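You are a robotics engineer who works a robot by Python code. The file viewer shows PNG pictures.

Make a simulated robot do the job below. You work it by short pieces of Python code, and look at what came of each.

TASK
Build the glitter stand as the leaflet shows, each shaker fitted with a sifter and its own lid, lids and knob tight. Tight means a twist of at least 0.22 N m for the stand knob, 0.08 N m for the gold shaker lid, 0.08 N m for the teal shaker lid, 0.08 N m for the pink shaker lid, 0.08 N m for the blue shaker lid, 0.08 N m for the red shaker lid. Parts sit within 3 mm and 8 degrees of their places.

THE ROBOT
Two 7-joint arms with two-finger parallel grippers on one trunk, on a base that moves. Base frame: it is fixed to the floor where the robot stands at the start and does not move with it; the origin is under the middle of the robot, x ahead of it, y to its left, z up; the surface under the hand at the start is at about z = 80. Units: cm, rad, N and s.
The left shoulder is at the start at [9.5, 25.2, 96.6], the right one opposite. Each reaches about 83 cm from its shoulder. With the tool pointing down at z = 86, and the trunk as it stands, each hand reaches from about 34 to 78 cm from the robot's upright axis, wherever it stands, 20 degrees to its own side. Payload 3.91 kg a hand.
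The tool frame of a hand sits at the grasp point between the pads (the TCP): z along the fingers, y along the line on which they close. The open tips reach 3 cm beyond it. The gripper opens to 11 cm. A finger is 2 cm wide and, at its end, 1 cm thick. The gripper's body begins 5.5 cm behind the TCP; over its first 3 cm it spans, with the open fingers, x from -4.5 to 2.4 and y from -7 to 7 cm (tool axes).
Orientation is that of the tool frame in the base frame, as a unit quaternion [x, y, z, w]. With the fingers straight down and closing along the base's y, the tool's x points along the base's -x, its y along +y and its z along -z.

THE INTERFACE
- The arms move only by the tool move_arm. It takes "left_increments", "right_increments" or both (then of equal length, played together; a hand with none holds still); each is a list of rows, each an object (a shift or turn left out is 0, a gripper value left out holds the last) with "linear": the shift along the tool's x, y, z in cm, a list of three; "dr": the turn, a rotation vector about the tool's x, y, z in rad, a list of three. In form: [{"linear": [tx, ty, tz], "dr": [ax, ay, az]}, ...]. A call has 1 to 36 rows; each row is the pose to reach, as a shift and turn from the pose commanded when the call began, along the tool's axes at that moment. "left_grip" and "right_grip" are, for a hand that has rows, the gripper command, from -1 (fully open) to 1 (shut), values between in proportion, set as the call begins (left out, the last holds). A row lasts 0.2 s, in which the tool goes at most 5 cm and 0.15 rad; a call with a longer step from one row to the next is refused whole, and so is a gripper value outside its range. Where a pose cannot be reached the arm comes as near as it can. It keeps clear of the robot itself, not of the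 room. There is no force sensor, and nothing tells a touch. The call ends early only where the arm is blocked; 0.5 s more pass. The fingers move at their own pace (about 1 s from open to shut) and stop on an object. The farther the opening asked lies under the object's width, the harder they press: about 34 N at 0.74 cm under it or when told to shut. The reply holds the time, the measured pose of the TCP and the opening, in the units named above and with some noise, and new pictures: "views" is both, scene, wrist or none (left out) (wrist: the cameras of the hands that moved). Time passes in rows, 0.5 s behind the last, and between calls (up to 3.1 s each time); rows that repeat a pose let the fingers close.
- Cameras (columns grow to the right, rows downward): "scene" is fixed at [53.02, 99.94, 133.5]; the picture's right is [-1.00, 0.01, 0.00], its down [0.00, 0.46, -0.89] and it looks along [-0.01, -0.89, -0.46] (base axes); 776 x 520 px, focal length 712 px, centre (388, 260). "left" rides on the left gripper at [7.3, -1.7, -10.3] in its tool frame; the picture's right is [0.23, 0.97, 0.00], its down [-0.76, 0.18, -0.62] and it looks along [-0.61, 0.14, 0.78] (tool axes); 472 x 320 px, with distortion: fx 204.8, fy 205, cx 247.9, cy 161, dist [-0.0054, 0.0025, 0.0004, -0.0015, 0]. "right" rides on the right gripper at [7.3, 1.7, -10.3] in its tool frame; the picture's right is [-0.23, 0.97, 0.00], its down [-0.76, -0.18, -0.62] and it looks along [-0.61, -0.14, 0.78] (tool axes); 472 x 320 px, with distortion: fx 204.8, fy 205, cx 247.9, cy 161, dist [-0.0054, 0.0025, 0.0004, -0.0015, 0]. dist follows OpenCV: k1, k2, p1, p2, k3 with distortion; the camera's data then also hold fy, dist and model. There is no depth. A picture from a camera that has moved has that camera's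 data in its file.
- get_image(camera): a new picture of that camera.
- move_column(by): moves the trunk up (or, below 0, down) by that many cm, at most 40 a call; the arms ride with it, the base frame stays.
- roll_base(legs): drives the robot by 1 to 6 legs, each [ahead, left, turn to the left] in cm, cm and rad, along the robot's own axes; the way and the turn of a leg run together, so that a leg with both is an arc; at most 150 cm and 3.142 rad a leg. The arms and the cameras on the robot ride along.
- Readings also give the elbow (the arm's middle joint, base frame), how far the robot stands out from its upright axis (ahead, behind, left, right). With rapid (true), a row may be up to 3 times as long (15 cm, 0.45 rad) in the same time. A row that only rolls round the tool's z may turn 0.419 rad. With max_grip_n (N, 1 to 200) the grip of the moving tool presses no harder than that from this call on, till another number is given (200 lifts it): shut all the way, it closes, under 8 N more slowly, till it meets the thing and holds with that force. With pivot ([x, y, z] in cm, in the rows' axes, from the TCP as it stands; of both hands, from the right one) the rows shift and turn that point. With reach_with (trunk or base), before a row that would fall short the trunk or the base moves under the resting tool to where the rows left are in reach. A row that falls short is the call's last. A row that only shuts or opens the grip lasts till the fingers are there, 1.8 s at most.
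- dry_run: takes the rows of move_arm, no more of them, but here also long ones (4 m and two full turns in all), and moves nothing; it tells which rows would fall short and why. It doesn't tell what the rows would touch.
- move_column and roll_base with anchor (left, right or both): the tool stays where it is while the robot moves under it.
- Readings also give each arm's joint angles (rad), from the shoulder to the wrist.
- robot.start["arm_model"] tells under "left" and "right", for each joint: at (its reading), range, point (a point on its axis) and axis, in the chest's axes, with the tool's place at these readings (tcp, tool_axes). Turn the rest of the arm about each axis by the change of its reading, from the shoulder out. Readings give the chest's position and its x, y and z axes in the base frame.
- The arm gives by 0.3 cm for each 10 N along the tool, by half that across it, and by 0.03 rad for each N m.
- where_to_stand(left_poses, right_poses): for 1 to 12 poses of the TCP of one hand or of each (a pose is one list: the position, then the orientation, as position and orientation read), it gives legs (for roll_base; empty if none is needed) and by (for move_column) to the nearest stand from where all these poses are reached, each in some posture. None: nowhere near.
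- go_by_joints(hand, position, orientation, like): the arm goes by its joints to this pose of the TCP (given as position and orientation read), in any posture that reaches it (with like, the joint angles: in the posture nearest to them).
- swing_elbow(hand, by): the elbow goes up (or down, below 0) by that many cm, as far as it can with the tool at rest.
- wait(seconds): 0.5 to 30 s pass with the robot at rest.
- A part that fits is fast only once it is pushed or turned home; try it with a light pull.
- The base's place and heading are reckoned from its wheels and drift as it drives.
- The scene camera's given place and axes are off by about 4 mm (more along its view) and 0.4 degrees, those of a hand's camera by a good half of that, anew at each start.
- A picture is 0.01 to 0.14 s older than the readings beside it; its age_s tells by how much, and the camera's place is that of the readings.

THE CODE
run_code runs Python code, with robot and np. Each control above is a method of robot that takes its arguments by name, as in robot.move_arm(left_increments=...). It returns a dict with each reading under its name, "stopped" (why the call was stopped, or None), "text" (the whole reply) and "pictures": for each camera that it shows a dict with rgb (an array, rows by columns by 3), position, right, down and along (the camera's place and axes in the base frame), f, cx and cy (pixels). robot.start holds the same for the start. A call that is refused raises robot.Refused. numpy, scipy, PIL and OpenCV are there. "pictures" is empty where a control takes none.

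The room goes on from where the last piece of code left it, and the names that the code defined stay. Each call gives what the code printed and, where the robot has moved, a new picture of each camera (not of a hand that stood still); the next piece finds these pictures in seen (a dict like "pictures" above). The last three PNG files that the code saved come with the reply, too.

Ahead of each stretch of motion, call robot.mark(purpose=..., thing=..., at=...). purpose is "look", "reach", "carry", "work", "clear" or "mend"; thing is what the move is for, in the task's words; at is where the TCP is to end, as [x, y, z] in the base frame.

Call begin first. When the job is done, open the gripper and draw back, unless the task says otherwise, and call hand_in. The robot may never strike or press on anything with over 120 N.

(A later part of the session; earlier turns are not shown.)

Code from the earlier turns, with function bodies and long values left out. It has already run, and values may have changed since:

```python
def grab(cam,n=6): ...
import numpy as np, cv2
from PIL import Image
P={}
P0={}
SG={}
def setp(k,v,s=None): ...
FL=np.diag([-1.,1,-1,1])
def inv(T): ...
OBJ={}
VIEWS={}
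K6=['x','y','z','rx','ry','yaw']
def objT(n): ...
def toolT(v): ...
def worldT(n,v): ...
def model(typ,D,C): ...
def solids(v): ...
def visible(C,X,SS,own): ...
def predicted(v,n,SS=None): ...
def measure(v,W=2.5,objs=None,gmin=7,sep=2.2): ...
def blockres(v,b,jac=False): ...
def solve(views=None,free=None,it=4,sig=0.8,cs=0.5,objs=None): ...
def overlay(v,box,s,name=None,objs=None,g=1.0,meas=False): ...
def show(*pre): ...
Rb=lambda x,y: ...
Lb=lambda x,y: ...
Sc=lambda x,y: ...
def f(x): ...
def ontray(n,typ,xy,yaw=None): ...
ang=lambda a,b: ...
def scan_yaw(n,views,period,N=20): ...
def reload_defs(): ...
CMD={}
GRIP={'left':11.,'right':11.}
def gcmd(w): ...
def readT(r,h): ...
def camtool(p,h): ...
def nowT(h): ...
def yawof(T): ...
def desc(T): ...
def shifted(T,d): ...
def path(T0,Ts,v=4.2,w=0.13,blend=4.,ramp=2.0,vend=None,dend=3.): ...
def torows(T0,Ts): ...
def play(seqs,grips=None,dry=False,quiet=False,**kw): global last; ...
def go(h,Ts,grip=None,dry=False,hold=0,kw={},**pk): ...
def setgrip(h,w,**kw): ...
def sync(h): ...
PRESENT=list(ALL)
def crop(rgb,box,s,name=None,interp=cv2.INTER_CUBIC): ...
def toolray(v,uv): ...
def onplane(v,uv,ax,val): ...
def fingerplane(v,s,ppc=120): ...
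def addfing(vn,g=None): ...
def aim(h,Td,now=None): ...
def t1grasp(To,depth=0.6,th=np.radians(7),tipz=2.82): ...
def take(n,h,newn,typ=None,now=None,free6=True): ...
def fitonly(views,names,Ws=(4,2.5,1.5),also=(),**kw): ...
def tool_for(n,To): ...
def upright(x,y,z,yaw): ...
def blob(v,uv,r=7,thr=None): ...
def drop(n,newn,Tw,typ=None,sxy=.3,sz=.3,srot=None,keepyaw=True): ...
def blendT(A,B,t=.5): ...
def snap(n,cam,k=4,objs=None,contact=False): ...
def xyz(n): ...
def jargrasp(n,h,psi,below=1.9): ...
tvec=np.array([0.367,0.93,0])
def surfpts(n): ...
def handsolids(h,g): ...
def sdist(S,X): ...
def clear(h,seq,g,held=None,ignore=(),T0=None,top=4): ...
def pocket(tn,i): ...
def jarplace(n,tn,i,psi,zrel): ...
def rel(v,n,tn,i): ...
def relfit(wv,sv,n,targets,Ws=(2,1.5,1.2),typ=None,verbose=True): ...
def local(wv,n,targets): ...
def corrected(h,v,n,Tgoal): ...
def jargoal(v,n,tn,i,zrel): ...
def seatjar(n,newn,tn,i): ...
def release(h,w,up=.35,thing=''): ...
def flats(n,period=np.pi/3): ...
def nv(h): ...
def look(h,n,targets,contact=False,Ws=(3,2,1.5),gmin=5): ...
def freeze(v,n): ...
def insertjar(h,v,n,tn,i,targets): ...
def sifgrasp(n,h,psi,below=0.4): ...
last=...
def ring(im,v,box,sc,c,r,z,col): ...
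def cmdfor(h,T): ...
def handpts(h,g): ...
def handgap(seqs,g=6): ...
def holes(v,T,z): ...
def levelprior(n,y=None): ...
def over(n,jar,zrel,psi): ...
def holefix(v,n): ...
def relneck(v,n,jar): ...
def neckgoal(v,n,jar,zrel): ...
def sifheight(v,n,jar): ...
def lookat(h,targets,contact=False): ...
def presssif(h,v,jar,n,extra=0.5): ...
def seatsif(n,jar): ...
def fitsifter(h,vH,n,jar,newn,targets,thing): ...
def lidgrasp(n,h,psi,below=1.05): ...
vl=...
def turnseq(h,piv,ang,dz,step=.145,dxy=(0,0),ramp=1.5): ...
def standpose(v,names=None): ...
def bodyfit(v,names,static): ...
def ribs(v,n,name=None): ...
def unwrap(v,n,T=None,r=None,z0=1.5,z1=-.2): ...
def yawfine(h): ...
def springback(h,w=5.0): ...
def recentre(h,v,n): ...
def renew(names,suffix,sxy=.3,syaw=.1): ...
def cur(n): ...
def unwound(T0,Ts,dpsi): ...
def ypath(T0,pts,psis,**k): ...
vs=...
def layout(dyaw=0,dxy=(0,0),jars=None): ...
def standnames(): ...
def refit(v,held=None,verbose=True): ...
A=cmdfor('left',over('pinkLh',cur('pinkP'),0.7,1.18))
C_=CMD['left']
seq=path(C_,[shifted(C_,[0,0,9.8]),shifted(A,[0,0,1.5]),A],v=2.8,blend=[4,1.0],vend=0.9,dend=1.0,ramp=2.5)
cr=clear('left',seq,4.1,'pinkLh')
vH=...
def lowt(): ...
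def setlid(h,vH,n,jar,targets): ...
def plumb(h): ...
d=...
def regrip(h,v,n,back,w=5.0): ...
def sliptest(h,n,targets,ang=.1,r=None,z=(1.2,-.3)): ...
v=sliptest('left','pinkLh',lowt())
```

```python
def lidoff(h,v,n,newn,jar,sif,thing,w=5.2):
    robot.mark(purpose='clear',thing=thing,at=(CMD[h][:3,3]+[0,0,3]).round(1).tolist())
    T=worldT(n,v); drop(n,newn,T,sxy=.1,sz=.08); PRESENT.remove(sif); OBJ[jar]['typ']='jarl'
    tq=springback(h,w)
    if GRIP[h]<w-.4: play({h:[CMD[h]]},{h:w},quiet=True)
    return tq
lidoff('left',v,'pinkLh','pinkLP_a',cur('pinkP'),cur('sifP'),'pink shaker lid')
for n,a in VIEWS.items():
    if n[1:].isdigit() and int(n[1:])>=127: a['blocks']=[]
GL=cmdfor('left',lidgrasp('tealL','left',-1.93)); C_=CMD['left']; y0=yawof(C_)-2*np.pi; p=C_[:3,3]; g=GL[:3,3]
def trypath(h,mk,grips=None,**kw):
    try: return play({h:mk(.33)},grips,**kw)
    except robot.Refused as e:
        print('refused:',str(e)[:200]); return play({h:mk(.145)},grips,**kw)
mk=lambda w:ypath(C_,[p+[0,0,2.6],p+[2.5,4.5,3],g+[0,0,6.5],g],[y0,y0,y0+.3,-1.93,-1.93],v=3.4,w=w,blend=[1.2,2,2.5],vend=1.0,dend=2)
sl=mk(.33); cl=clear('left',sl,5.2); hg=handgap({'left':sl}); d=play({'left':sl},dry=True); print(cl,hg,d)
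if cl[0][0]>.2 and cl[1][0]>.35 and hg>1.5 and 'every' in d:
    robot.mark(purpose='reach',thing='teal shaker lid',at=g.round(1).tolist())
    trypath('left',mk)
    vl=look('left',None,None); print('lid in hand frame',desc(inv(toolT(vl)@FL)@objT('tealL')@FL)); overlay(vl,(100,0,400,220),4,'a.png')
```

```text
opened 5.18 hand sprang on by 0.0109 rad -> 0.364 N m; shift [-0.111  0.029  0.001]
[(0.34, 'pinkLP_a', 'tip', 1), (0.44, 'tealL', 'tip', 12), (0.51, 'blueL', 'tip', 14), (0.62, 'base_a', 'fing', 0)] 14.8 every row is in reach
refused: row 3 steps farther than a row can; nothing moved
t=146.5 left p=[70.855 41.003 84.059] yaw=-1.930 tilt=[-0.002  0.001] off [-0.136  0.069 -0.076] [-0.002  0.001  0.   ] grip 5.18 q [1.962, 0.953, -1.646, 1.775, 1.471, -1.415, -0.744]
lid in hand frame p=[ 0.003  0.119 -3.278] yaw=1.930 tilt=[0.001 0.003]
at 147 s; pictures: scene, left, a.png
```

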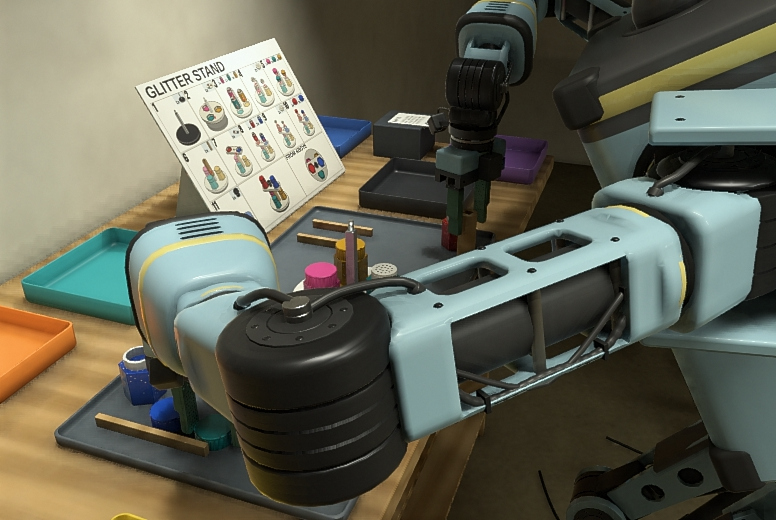

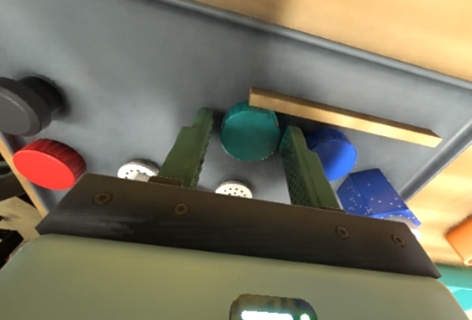

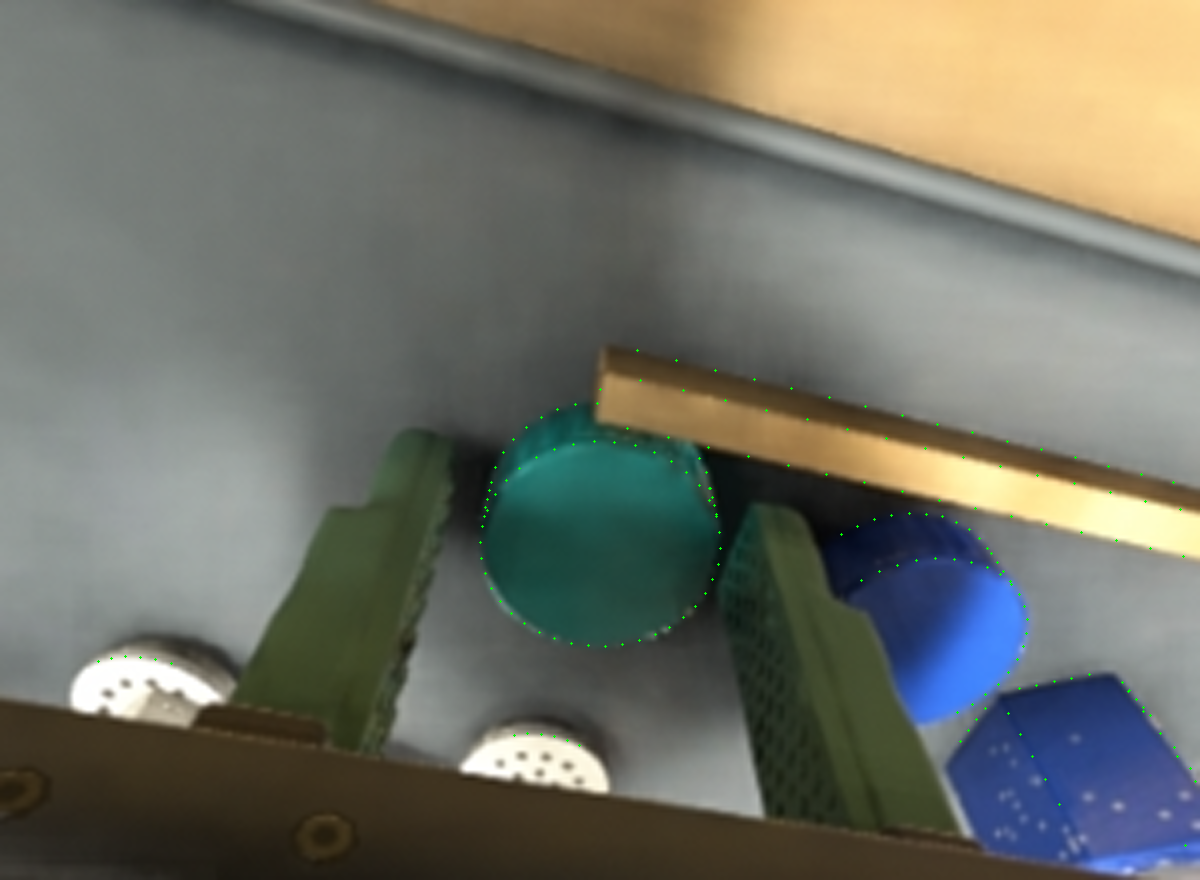

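```python
setgrip('left',0); take('tealL','left','tealLh',now=toolT(vl)); levelprior('tealLh',.03)
mp=renew(standnames(),'b'); layout(-.015)
A=cmdfor('left',over('tealLh',cur('tealP'),0.7,0.95)); C_=CMD['left']; p=C_[:3,3]; g=A[:3,3]; y0=yawof(C_)
seq=ypath(C_,[p-.3*tvec+[0,0,2.5],p-2*tvec+[0,0,10.2],g+[-.6,3.5,1.9],g+[0,0,1.3],g],[y0,y0,y0+.45,0.85,0.95,0.95],v=3.0,w=.145,blend=[1,4,1.5,.8],vend=0.9,dend=1.0,ramp=2.5)
cr=clear('left',seq,4.1,'tealLh'); d=play({'left':seq},dry=True); print(cr,handgap({'left':seq}),d,len(seq))
if cr[1][0]>.3 and 'every' in d and GRIP['left']>3.9:
    robot.mark(purpose='carry',thing='teal shaker lid',at=(A[:3,3]-[0,0,1.5]).round(1).tolist())
    play({'left':seq})
    vH=v=snap(nv('left'),'left'); v['skip']|={('t1','floor'),('t2','floor')}; refit(v,'tealLh'); d=relneck(v,'tealLh',cur('tealP'))
    overlay(v,(80,0,380,200),5,'a.png')
```

```text
t=147.7 left p=[70.856 40.993 84.059] yaw=-1.930 tilt=[-0.002  0.001] off [-0.135  0.06  -0.076] [-0.002  0.001  0.   ] grip 4.13 q [1.962, 0.953, -1.646, 1.775, 1.47, -1.415, -0.744]
[(0.14, 'bat1', 'held', 0), (0.3, 'base_b', 'fing', 23), (0.44, 'sifT_b', 'held', 25), (0.7, 'tealP_b', 'held', 25)] 4.9 every row is in reach 26
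at 148 s; pictures: scene, left
```

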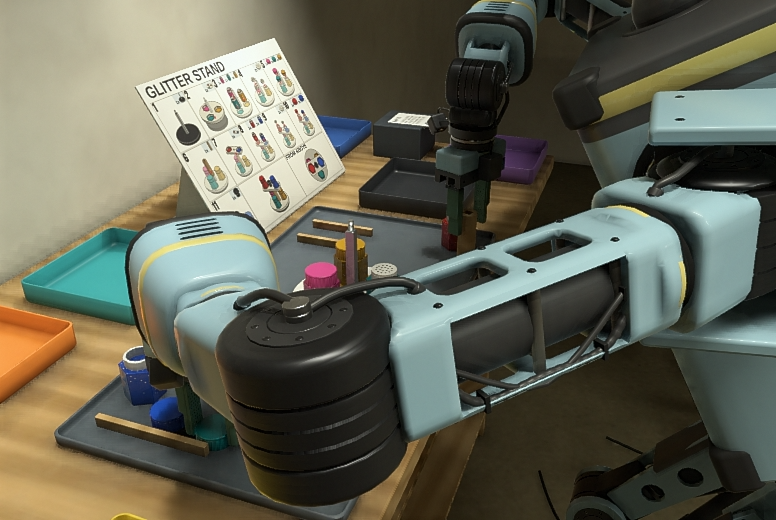

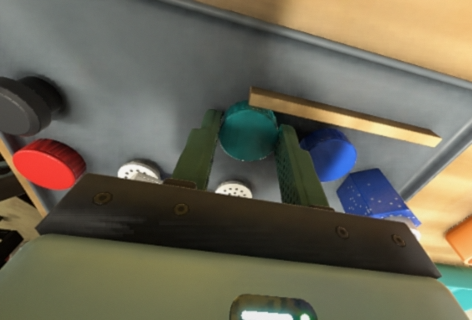

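```python
A=cmdfor('left',over('tealLh',cur('tealP'),0.7,0.65)); g=A[:3,3]
seq=ypath(C_,[p-.3*tvec+[0,0,2.5],p-2*tvec+[0,0,10.2],g+[-.6,3.5,1.9],g+[0,0,1.3],g],[y0,y0,y0+.45,0.5,0.65,0.65],v=3.0,w=.145,blend=[1,4,1.5,.8],vend=0.9,dend=1.0,ramp=2.5)
cr=clear('left',seq,4.1,'tealLh'); d=play({'left':seq},dry=True); print(cr,handgap({'left':seq}),d,len(seq))
if cr[1][0]>.4 and 'every' in d and GRIP['left']>3.9:
    robot.mark(purpose='carry',thing='teal shaker lid',at=(A[:3,3]-[0,0,1.5]).round(1).tolist())
    play({'left':seq})
    vH=v=snap(nv('left'),'left'); v['skip']|={('t1','floor'),('t2','floor')}; refit(v,'tealLh'); d=relneck(v,'tealLh',cur('tealP'))
    overlay(v,(80,0,380,200),5,'a.png')
```

```text
[(0.14, 'bat1', 'held', 0), (0.42, 'base_b', 'fing', 21), (0.44, 'sifT_b', 'held', 22), (0.7, 'tealP_b', 'held', 22)] 4.4 every row is in reach 23
t=152.5 left p=[52.606 17.421 92.399] yaw=0.648 tilt=[-0.002 -0.   ] off [-0.064  0.053 -0.015] [-0.002 -0.    -0.002] grip 4.13 q [2.136, 0.309, -1.604, 1.897, 1.613, -1.539, 2.59]
{'L143': (323, 0.16)}
vL143 t0=0.030(0.031) r0=-0.000(0.001) t1=0.001(0.029) r1=0.000(0.001) t2=-0.011(0.029) r2=-0.000(0.001)
base_b x=56.904(0.277) y=15.365(0.097) yaw=1.215(0.042)
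T1_b x=56.940(0.032) y=15.360(0.030) z=83.526(0.025) yaw=2.697(0.003)
tealP_b x=52.618(0.034) y=17.454(0.033) z=82.822(0.030) yaw=2.694(0.015)
goldP_b x=57.310(0.035) y=10.574(0.032) z=82.840(0.029) yaw=2.623(0.014)
pinkP_b x=60.887(0.057) y=18.112(0.047) z=82.857(0.030) yaw=2.633(0.039)
sifT_b x=52.608(0.000) y=17.434(0.000) z=87.682(0.000)
goldLP_b x=57.327(0.034) y=10.565(0.031) z=87.408(0.027)
pinkLP_b x=60.894(0.000) y=18.090(0.000) z=87.407(0.000)
tealLh x=-0.008(0.027) y=0.020(0.021) z=-3.292(0.035) rx=0.000(0.004) ry=0.000(0.009)
tealLh - neck top [-0.033 -0.065  0.687] tilt [-0.002  0.001]
at 153 s; pictures: scene, left, a.png
```

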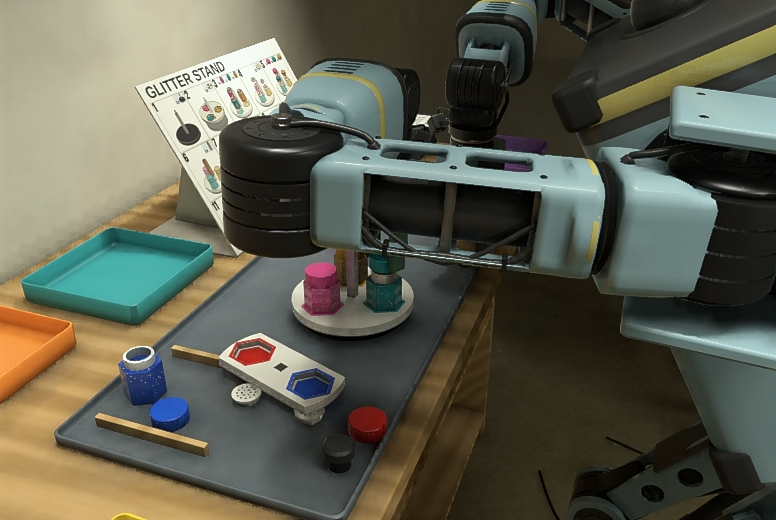

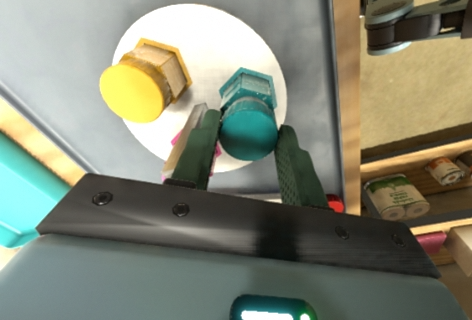

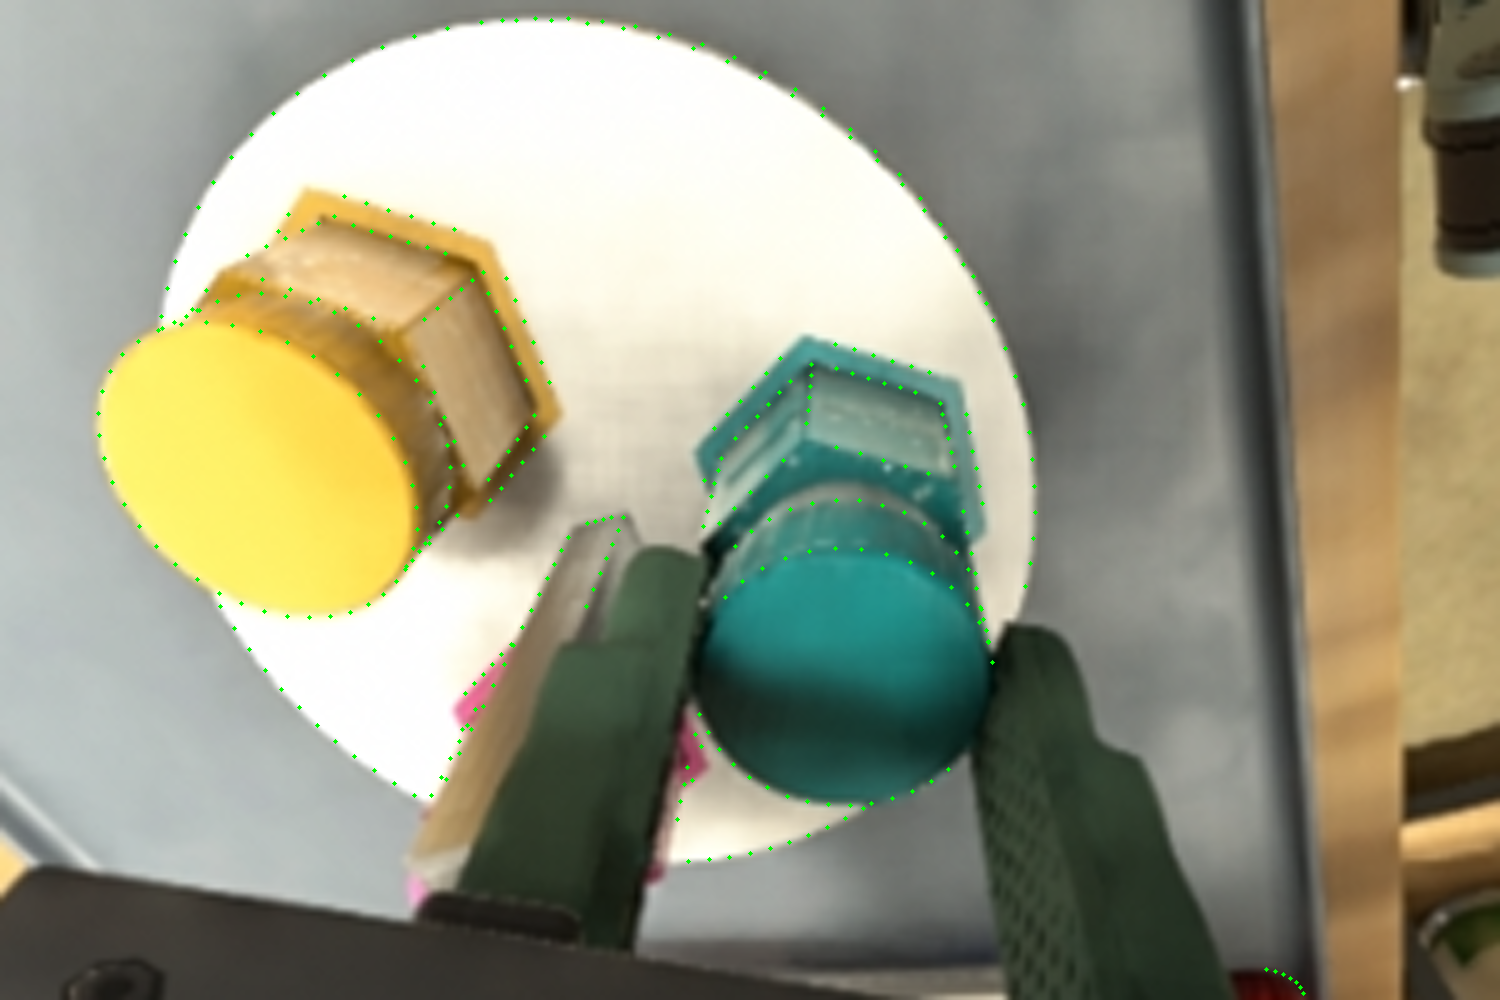

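```python
v,d=setlid('left',vH,'tealLh',cur('tealP'),lowt())
sq=turnseq('left',FL[:3,:3]@xyz('tealLh'),5.32,0.26,step=.28,dxy=-.6*d[:2]); hg=handgap({'left':sq}); print(hg,clear('left',sq,4.1,ignore=[cur('tealP'),cur('sifT')]))
if -0.9<d[2]<-0.55 and np.hypot(*d[:2])<.15 and hg>1.5:
    robot.mark(purpose='work',thing='teal shaker lid (screw on)',at=(CMD['left'][:3,3]-[0,0,.3]).round(1).tolist())
    play({'left':sq})
    v=look('left','tealLh',lowt(),True); show('tealLh'); d=relneck(v,'tealLh',cur('tealP'))
    c=clear('left',turnseq('left',np.zeros(3),-2.1,0),5.0,ignore=[cur('tealP'),cur('sifT')]); print(c)
    if d[2]<-.85 and c[0][0]>.3:
        regrip('left',v,'tealLh',2.1)
        play({'left':turnseq('left',FL[:3,:3]@xyz('tealLh'),2.0,0.08,step=.25)})
        v=sliptest('left','tealLh',lowt()); show('tealLh'); relneck(v,'tealLh',cur('tealP'))
overlay(v,(80,0,380,200),5,'a.png');
```

```text
t=154.2 left p=[52.53  17.426 91.109] yaw=0.647 tilt=[-0.001 -0.001] off [-0.171  0.001  0.232] [-0.003 -0.    -0.003] grip 4.13 q [2.112, 0.311, -1.621, 1.899, 1.581, -1.522, 2.59]
tealLh x=0.003(0.036) y=0.020(0.020) z=-3.317(0.057) rx=0.000(0.004) ry=0.001(0.009)
tealLh - neck top [ 0.003 -0.003 -0.747] tilt [-0.001  0.   ]
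4.3 [(0.34, 'base_b', 'fing', 8), (2.61, 'pinkP_b', 'tip', 18), (2.72, 'goldP_b', 'tip', 1), (2.91, 'pinkLP_b', 'fing', 18)]
t=158.8 left p=[52.545 17.553 90.694] yaw=1.605 tilt=[-0.004  0.003] off [-0.171  0.108  0.077] [-0.006  0.001 -0.008] grip 4.09 q [2.089, 0.312, -1.618, 1.895, 1.567, -1.522, -2.74]
tealLh x=-0.027(0.037) y=0.020(0.020) z=-3.218(0.058) rx=0.000(0.004) ry=-0.002(0.009)
tealLh - neck top [-0.028  0.004 -0.973] tilt [-0.002  0.002]
[(0.43, 'base_b', 'fing', 0), (2.18, 'pinkP_b', 'tip', 2), (2.24, 'goldP_b', 'tip', 13), (2.5, 'pinkLP_b', 'tip', 2)]
opened 4.97 hand sprang on by -0.0070 rad -> -0.234 N m; shift [-0.017 -0.165 -0.049]
t=161.4 left p=[52.612 17.465 90.643] yaw=-2.574 tilt=[-0.005  0.001] off [-0.051  0.034  0.006] [-0.003 -0.    -0.004] grip 4.97 q [2.1, 0.314, -1.627, 1.902, 1.571, -1.511, -0.63]
t=162.4 left p=[52.453 17.557 90.651] yaw=-2.572 tilt=[-0.     0.002] off [-0.21   0.126  0.014] [ 0.002  0.001 -0.002] grip 4.12 q [2.1, 0.311, -1.628, 1.897, 1.573, -1.515, -0.63]
t=165.0 left p=[52.695 17.357 90.694] yaw=1.715 tilt=[ 0.003 -0.001] off [-0.019 -0.089  0.137] [ 0.001 -0.003  0.002] grip 4.12 q [2.101, 0.309, -1.63, 1.895, 1.571, -1.517, -2.627]
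t=166.0 left p=[52.527 17.451 90.468] yaw=1.620 tilt=[ 0.001 -0.   ] off [-0.182  0.009 -0.089] [-0.001 -0.002  0.007] grip 4.08 q [2.098, 0.309, -1.627, 1.895, 1.569, -1.518, -2.723]
hand turned 0.095; ribs moved against the hand by 0.090
tealLh x=0.073(0.040) y=0.056(0.023) z=-3.277(0.060) rx=0.000(0.004) ry=0.008(0.009)
tealLh - neck top [-0.06   0.121 -1.17 ] tilt [-0.007 -0.002]
at 166 s; pictures: scene, left, b.png, a.png
```

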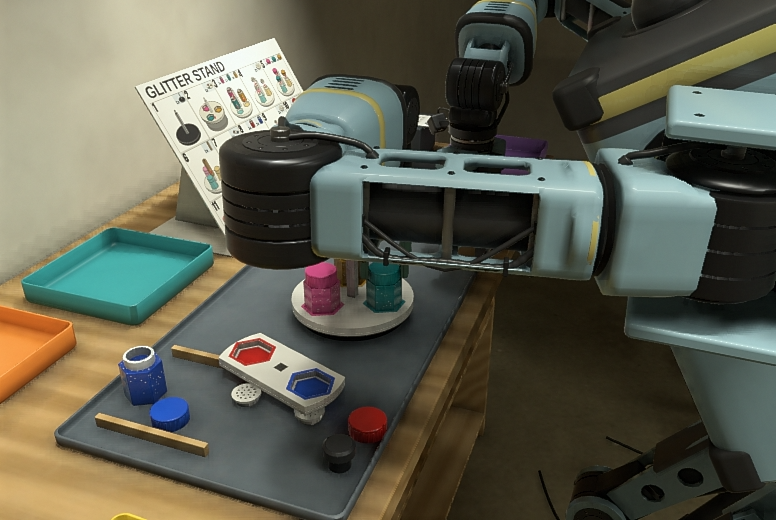

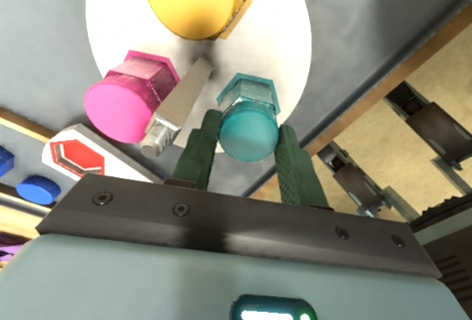

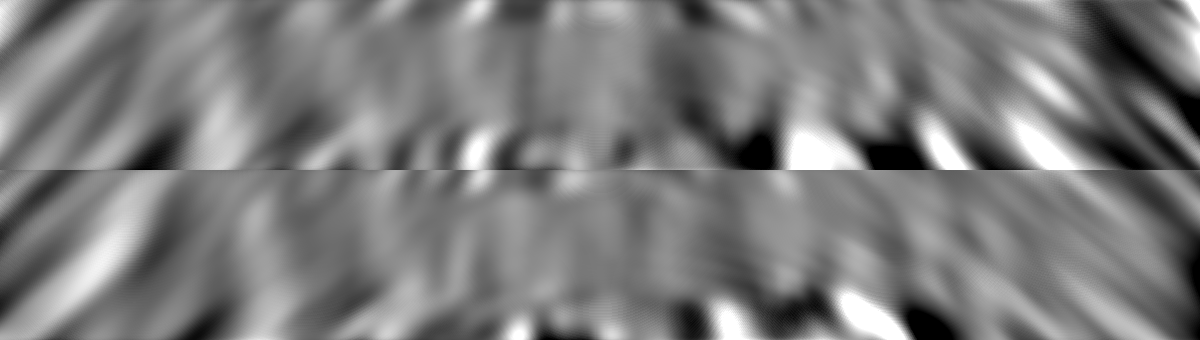

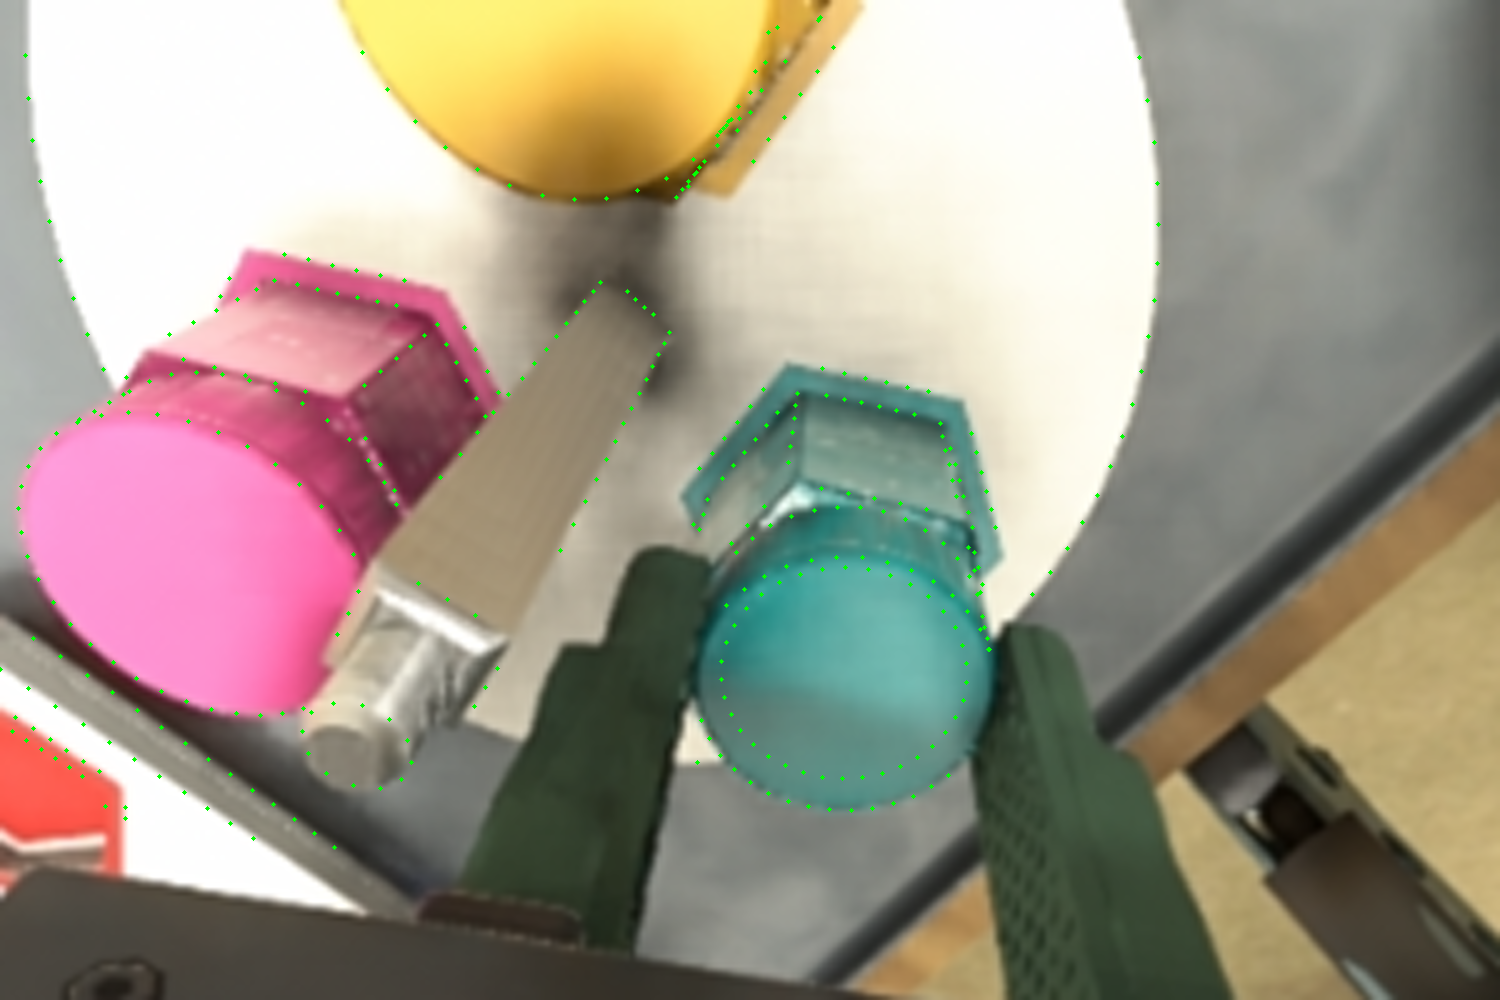

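```python
import inspect
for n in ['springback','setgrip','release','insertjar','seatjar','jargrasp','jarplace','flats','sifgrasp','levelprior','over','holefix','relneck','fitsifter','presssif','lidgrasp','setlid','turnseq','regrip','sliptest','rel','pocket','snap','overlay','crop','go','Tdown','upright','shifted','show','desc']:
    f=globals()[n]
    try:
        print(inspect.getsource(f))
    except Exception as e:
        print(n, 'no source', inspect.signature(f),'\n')
print(PRESENT)
for n in PRESENT: print(n, OBJ[n]['typ'], OBJ[n]['parent'], np.round(xyz(n),2), round(P[n+'.yaw'],3))
print({k:round(v,3) for k,v in P.items() if '.' not in k})
```

```text
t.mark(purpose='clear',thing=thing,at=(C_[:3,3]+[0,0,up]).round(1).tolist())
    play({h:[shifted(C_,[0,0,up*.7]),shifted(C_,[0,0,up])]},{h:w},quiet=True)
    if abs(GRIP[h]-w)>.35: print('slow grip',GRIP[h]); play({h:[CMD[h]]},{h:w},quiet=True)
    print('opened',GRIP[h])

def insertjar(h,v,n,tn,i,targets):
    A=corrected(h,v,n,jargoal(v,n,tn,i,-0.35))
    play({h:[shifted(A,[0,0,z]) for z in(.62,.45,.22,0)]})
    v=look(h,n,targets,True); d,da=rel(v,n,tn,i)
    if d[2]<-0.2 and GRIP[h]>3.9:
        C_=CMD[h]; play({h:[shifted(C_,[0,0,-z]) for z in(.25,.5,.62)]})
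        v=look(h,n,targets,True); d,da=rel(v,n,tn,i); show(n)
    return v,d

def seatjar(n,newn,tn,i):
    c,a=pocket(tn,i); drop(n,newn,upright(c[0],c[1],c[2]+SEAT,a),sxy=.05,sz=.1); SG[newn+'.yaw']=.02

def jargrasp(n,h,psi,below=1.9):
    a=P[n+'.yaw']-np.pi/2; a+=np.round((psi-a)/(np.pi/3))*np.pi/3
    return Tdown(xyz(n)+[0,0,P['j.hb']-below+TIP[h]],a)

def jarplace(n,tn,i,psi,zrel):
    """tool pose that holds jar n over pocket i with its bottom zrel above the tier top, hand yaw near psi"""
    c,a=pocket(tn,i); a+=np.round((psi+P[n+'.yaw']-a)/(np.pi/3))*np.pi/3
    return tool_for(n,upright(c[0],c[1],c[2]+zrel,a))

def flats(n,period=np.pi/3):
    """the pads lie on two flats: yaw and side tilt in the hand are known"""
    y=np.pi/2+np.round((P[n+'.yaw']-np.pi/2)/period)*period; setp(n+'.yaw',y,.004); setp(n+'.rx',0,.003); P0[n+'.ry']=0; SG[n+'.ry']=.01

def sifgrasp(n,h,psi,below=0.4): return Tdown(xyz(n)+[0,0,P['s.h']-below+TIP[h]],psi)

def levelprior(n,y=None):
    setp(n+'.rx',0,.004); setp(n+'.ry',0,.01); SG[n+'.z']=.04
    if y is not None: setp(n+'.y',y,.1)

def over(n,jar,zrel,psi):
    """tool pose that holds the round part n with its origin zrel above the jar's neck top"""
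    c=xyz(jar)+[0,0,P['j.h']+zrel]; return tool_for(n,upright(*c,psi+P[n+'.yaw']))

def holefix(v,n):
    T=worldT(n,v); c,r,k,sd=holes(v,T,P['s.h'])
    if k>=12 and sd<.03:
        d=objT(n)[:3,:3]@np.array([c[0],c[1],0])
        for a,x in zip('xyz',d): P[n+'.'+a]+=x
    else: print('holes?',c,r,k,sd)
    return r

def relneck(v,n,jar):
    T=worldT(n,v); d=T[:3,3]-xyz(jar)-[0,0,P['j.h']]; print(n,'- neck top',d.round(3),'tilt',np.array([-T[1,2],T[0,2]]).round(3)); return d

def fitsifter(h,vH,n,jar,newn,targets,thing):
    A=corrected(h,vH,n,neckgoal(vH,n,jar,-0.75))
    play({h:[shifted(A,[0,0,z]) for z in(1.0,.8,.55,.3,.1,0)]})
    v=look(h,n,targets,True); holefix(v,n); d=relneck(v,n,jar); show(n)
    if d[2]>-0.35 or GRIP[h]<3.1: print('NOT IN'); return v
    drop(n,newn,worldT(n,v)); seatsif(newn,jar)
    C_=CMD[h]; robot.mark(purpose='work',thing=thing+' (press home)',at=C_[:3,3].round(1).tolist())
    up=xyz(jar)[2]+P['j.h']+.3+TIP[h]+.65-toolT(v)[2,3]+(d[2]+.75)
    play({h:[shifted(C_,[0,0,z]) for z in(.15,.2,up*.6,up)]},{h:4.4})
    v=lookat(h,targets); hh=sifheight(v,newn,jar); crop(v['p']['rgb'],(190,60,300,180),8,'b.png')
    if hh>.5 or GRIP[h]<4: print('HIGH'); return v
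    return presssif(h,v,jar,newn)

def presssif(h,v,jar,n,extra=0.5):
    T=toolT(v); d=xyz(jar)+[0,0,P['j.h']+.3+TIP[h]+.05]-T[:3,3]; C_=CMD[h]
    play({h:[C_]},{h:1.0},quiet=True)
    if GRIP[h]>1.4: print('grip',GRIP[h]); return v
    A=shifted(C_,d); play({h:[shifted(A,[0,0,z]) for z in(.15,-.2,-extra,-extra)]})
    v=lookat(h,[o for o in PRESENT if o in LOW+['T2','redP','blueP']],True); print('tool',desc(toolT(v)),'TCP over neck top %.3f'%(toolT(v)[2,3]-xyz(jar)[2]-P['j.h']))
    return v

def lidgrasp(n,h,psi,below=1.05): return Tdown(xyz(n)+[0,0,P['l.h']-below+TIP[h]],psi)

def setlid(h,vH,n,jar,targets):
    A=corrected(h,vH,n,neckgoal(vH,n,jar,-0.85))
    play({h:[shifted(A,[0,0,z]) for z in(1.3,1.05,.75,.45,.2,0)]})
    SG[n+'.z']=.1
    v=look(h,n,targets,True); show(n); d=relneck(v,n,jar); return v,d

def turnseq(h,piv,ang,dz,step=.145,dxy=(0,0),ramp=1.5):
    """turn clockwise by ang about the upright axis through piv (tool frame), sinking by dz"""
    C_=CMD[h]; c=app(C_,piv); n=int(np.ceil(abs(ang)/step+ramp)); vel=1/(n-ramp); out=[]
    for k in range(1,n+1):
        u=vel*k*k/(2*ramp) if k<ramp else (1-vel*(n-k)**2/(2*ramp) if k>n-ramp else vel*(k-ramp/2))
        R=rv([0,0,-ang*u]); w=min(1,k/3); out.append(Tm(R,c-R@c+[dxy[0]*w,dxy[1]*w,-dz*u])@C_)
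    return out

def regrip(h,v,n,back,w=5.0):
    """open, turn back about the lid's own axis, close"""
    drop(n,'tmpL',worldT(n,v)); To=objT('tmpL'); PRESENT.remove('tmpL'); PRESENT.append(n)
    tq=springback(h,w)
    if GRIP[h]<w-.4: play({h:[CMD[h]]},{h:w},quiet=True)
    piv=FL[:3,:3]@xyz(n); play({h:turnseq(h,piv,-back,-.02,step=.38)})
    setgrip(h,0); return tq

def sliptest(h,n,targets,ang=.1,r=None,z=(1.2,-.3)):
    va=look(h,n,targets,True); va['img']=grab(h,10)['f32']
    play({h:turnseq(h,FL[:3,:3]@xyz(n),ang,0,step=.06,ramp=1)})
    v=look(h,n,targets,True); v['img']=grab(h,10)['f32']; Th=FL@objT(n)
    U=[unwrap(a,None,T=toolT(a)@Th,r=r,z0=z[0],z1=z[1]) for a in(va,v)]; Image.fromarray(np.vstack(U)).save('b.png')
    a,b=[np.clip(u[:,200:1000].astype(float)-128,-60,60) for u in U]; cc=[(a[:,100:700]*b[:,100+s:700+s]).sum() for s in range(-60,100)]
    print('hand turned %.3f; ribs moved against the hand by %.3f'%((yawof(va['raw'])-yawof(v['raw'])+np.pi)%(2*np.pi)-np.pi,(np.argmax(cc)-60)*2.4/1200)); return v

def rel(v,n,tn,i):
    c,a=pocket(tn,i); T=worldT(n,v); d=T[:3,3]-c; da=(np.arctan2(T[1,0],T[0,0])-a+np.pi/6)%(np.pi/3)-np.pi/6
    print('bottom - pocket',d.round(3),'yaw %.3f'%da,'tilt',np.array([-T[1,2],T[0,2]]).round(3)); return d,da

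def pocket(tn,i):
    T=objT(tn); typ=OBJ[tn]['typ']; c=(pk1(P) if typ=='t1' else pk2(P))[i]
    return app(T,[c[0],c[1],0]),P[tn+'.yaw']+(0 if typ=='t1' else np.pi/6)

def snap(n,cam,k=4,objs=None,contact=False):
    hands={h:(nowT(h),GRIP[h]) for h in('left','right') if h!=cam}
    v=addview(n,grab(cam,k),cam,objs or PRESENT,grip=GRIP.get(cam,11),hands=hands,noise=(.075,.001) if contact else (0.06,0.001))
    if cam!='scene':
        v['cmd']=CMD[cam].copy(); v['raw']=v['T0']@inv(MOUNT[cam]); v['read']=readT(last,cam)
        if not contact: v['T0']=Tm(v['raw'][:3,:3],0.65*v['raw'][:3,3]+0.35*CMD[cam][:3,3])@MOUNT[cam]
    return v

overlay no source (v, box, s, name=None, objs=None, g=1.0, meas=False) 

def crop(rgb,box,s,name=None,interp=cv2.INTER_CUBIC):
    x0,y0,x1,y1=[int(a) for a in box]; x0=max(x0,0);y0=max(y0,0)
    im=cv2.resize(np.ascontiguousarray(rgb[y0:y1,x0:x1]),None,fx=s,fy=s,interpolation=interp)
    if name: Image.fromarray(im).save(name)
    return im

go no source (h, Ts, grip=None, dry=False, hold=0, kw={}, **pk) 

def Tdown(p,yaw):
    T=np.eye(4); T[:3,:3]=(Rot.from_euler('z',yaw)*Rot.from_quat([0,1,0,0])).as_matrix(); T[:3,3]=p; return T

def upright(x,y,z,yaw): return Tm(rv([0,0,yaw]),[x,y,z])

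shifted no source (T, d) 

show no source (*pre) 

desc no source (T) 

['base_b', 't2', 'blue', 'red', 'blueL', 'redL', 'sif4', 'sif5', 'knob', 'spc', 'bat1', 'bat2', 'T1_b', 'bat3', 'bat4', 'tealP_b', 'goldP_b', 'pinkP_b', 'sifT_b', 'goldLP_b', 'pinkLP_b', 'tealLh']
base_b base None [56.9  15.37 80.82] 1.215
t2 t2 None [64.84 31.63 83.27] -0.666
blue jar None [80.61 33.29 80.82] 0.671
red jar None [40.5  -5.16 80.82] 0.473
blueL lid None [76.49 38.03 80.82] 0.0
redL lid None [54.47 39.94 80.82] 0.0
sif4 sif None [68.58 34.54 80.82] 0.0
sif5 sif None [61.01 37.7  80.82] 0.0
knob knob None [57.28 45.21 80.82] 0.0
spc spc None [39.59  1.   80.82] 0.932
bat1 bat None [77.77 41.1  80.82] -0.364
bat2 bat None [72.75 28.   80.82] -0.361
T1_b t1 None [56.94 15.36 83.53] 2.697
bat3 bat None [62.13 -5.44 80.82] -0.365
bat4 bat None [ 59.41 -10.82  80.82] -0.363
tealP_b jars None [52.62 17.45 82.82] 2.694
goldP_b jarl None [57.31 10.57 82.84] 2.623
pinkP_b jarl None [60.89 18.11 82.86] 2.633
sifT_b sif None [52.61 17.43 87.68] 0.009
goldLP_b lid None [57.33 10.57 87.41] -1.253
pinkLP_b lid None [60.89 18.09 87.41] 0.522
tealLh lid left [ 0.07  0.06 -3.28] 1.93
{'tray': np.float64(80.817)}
at 166 s; pictures: none, as the robot has not moved
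```

```python
for c in ['scene','left','right']:
    g=grab(c,4); Image.fromarray(cv2.resize(g['rgb'],None,fx=2,fy=2,interpolation=cv2.INTER_CUBIC)).save({'scene':'a.png','left':'b.png','right':'c.png'}[c])
print({k:round(float(v),3) for k,v in P.items() if k.split('.')[0] in ('j','s','l','k','t1','t2','sp','b','p','post','base','spc','bat','u','n') })
print(sorted({k.split('.')[0] for k in P if not k.startswith('v')}))
print(last['left'] if 'left' in last else list(last.keys()))
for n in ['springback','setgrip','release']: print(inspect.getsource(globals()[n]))
```

```text
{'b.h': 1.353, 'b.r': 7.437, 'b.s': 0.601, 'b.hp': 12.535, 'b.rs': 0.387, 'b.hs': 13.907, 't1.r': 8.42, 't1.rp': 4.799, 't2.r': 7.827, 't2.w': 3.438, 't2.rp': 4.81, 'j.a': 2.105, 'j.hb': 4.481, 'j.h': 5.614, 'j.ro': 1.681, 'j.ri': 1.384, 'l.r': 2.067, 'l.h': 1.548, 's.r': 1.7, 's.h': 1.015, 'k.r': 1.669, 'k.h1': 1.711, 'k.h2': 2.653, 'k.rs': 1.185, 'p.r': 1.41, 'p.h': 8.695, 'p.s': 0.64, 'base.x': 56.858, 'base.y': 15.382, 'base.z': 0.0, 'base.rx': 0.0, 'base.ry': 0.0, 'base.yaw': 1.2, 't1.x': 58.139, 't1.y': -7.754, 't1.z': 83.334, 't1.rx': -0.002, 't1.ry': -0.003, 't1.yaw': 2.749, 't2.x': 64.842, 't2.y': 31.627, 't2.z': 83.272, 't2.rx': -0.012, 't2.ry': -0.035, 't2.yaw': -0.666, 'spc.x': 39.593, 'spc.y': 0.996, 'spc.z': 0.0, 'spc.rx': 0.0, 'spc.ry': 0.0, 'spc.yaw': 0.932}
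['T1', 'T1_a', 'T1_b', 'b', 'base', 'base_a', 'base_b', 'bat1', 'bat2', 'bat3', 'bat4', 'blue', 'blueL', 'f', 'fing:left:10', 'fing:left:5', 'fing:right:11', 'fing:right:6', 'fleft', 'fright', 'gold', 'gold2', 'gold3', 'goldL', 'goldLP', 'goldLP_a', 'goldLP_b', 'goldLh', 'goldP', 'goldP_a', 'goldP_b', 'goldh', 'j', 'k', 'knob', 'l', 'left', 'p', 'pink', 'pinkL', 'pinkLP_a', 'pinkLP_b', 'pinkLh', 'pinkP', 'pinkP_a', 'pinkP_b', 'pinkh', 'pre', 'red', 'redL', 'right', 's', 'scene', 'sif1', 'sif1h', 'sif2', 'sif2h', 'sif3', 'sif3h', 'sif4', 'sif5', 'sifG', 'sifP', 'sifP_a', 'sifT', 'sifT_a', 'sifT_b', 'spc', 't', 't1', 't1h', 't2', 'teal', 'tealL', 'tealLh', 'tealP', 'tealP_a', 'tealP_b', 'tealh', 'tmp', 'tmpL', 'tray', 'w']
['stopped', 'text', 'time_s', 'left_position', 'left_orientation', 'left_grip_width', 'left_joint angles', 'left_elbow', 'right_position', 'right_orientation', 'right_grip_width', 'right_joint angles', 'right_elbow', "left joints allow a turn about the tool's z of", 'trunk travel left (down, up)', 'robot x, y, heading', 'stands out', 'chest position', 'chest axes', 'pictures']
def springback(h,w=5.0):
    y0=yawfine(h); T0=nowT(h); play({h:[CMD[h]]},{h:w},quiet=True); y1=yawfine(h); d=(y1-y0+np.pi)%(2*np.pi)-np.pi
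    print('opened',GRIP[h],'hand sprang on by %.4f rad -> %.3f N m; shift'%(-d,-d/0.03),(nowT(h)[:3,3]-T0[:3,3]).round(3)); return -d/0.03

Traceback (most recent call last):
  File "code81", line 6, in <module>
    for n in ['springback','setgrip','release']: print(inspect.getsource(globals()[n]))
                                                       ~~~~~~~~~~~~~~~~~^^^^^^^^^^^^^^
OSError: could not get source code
at 166 s; pictures: a.png, b.png, c.png
```

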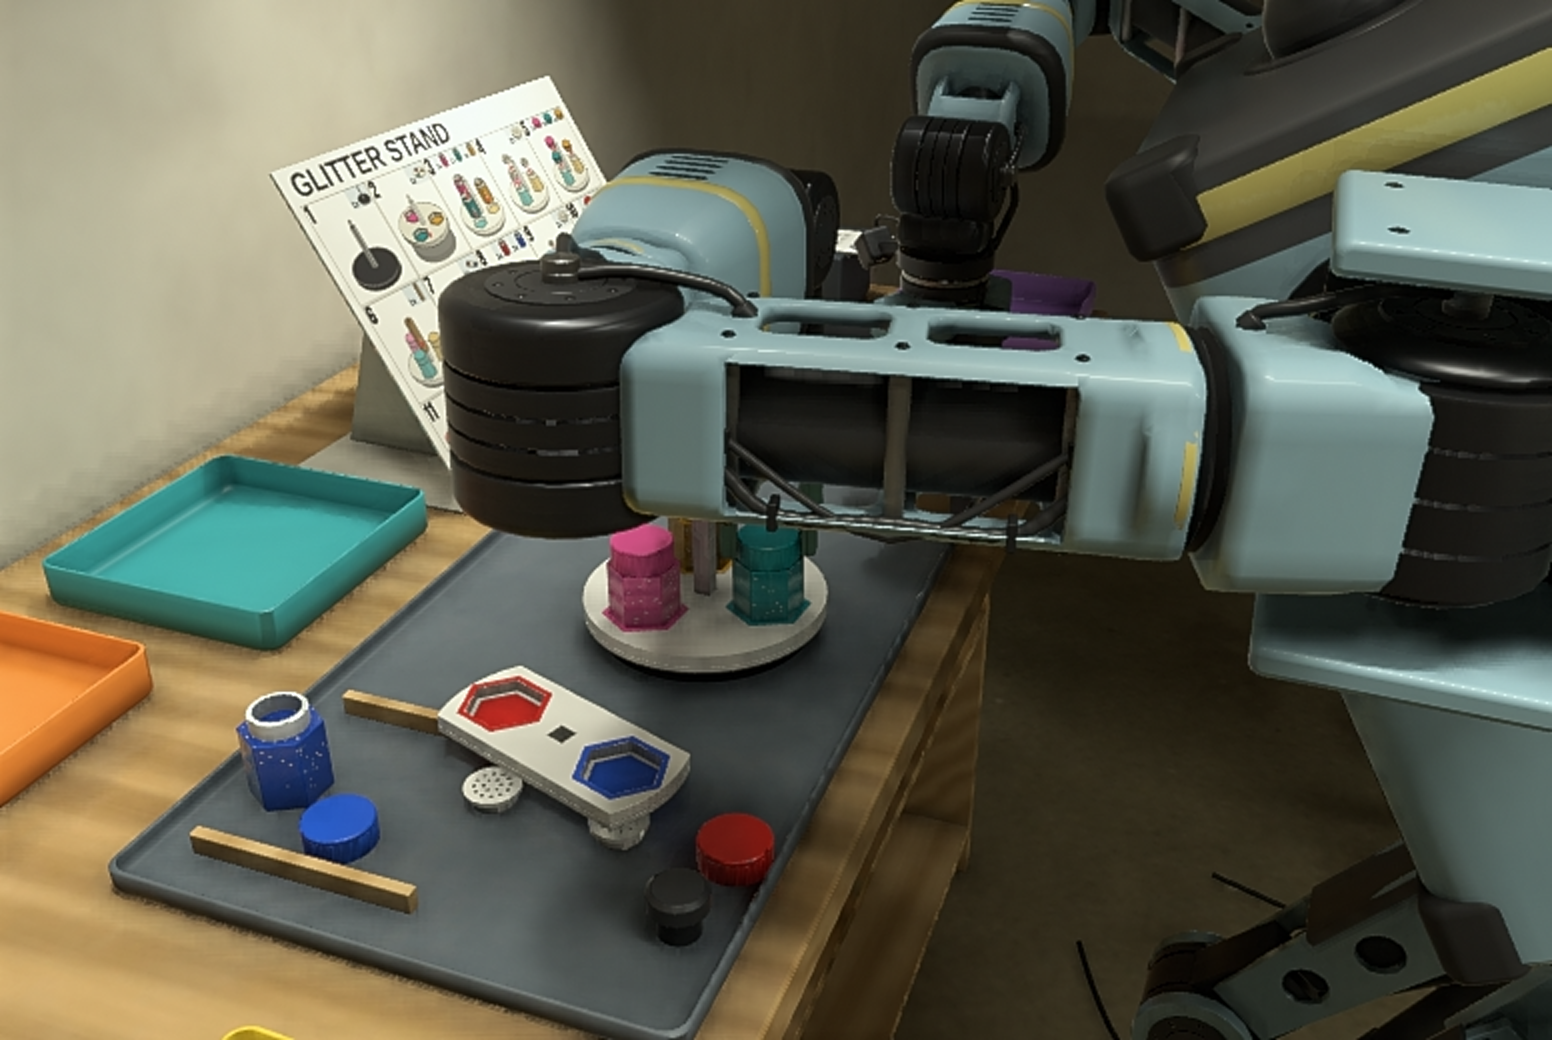

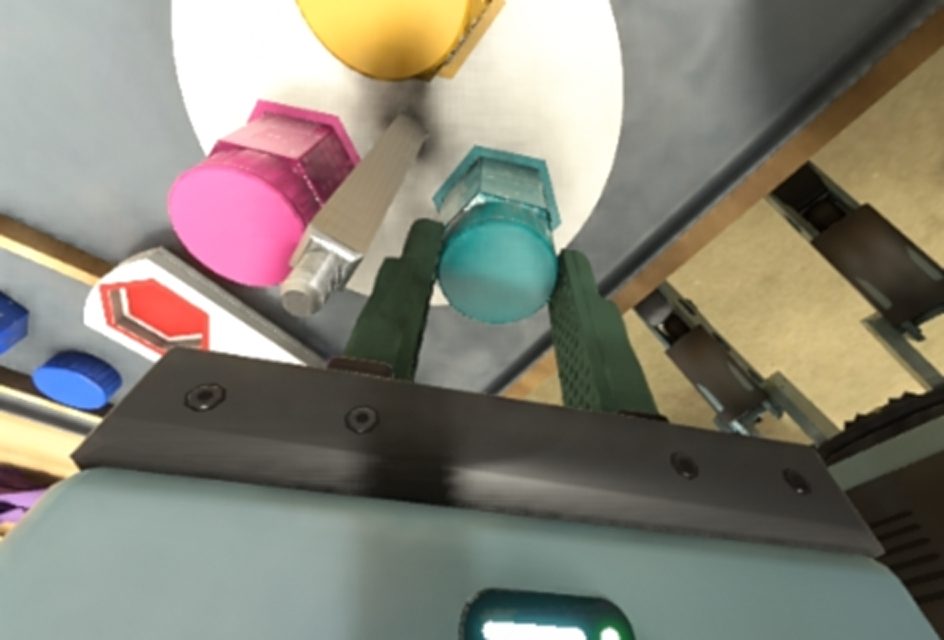

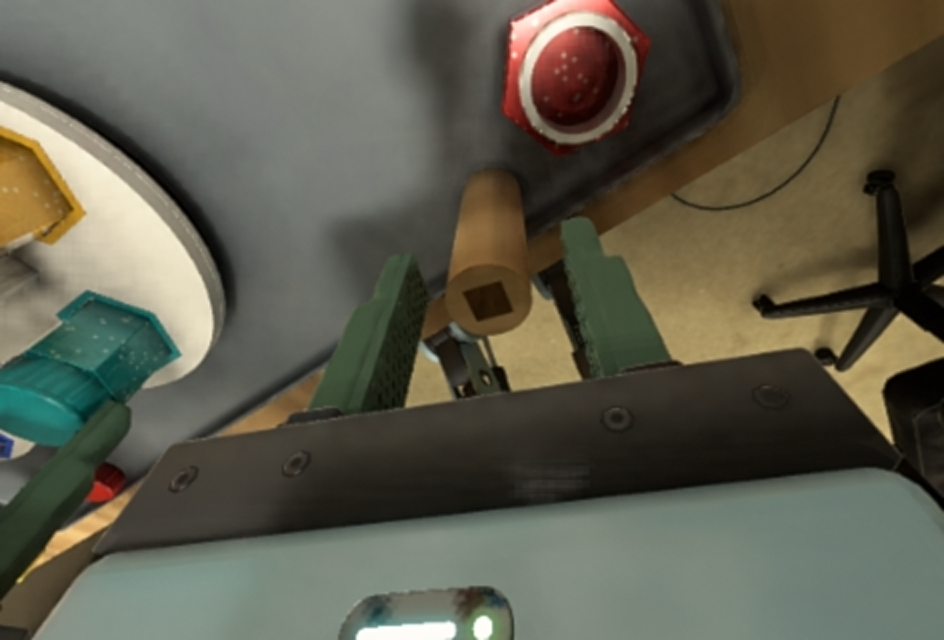

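```python
robot.mark(purpose='clear',thing='teal shaker lid',at=(CMD['left'][:3,3]+[0,0,3]).round(1).tolist())
T=worldT('tealLh',v); drop('tealLh','tealLP_b',T,sxy=.1,sz=.08); PRESENT.remove(cur('sifT')); OBJ[cur('tealP')]['typ']='jarl'
y0=yawfine('left')
play({'left':[CMD['left']],'right':[CMD['right']]},{'left':5.0,'right':0})
y1=yawfine('left'); print('springback %.4f'%(-((y1-y0+np.pi)%(2*np.pi)-np.pi)),GRIP)
take('spc','right','spch',now=toolT(vs))
show('spch','tealLP_b')
for c in ['left','right']:
    g=grab(c,4); Image.fromarray(cv2.resize(g['rgb'],None,fx=2,fy=2,interpolation=cv2.INTER_CUBIC)).save({'left':'b.png','right':'c.png'}[c])
```

```text
t=166.8 left p=[52.525 17.512 90.604] yaw=1.610 tilt=[ 0.001 -0.003] off [-0.184  0.07   0.047] [-0.    -0.004 -0.003] grip 4.95 q [2.098, 0.309, -1.627, 1.895, 1.569, -1.518, -2.733]
t=166.8 right p=[39.577  1.002 89.778] yaw=2.380 tilt=[ 0.004 -0.004] off [-0.046 -0.024 -0.103] [ 0.004 -0.004 -0.004] grip 2.64 q [2.505, 0.777, -2.11, 2.374, -1.522, 1.194, 1.911]
springback 0.0097 {'left': 4.95, 'right': 2.64}
spch x=0.029(0.000) y=-0.081(0.000) z=-8.967(0.000) rx=0.005(0.000) ry=0.003(0.000) yaw=-1.449(0.000)
tealLP_b x=52.558(0.000) y=17.576(0.000) z=87.266(0.000)
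at 167 s; pictures: scene, right, left, b.png, c.png
```

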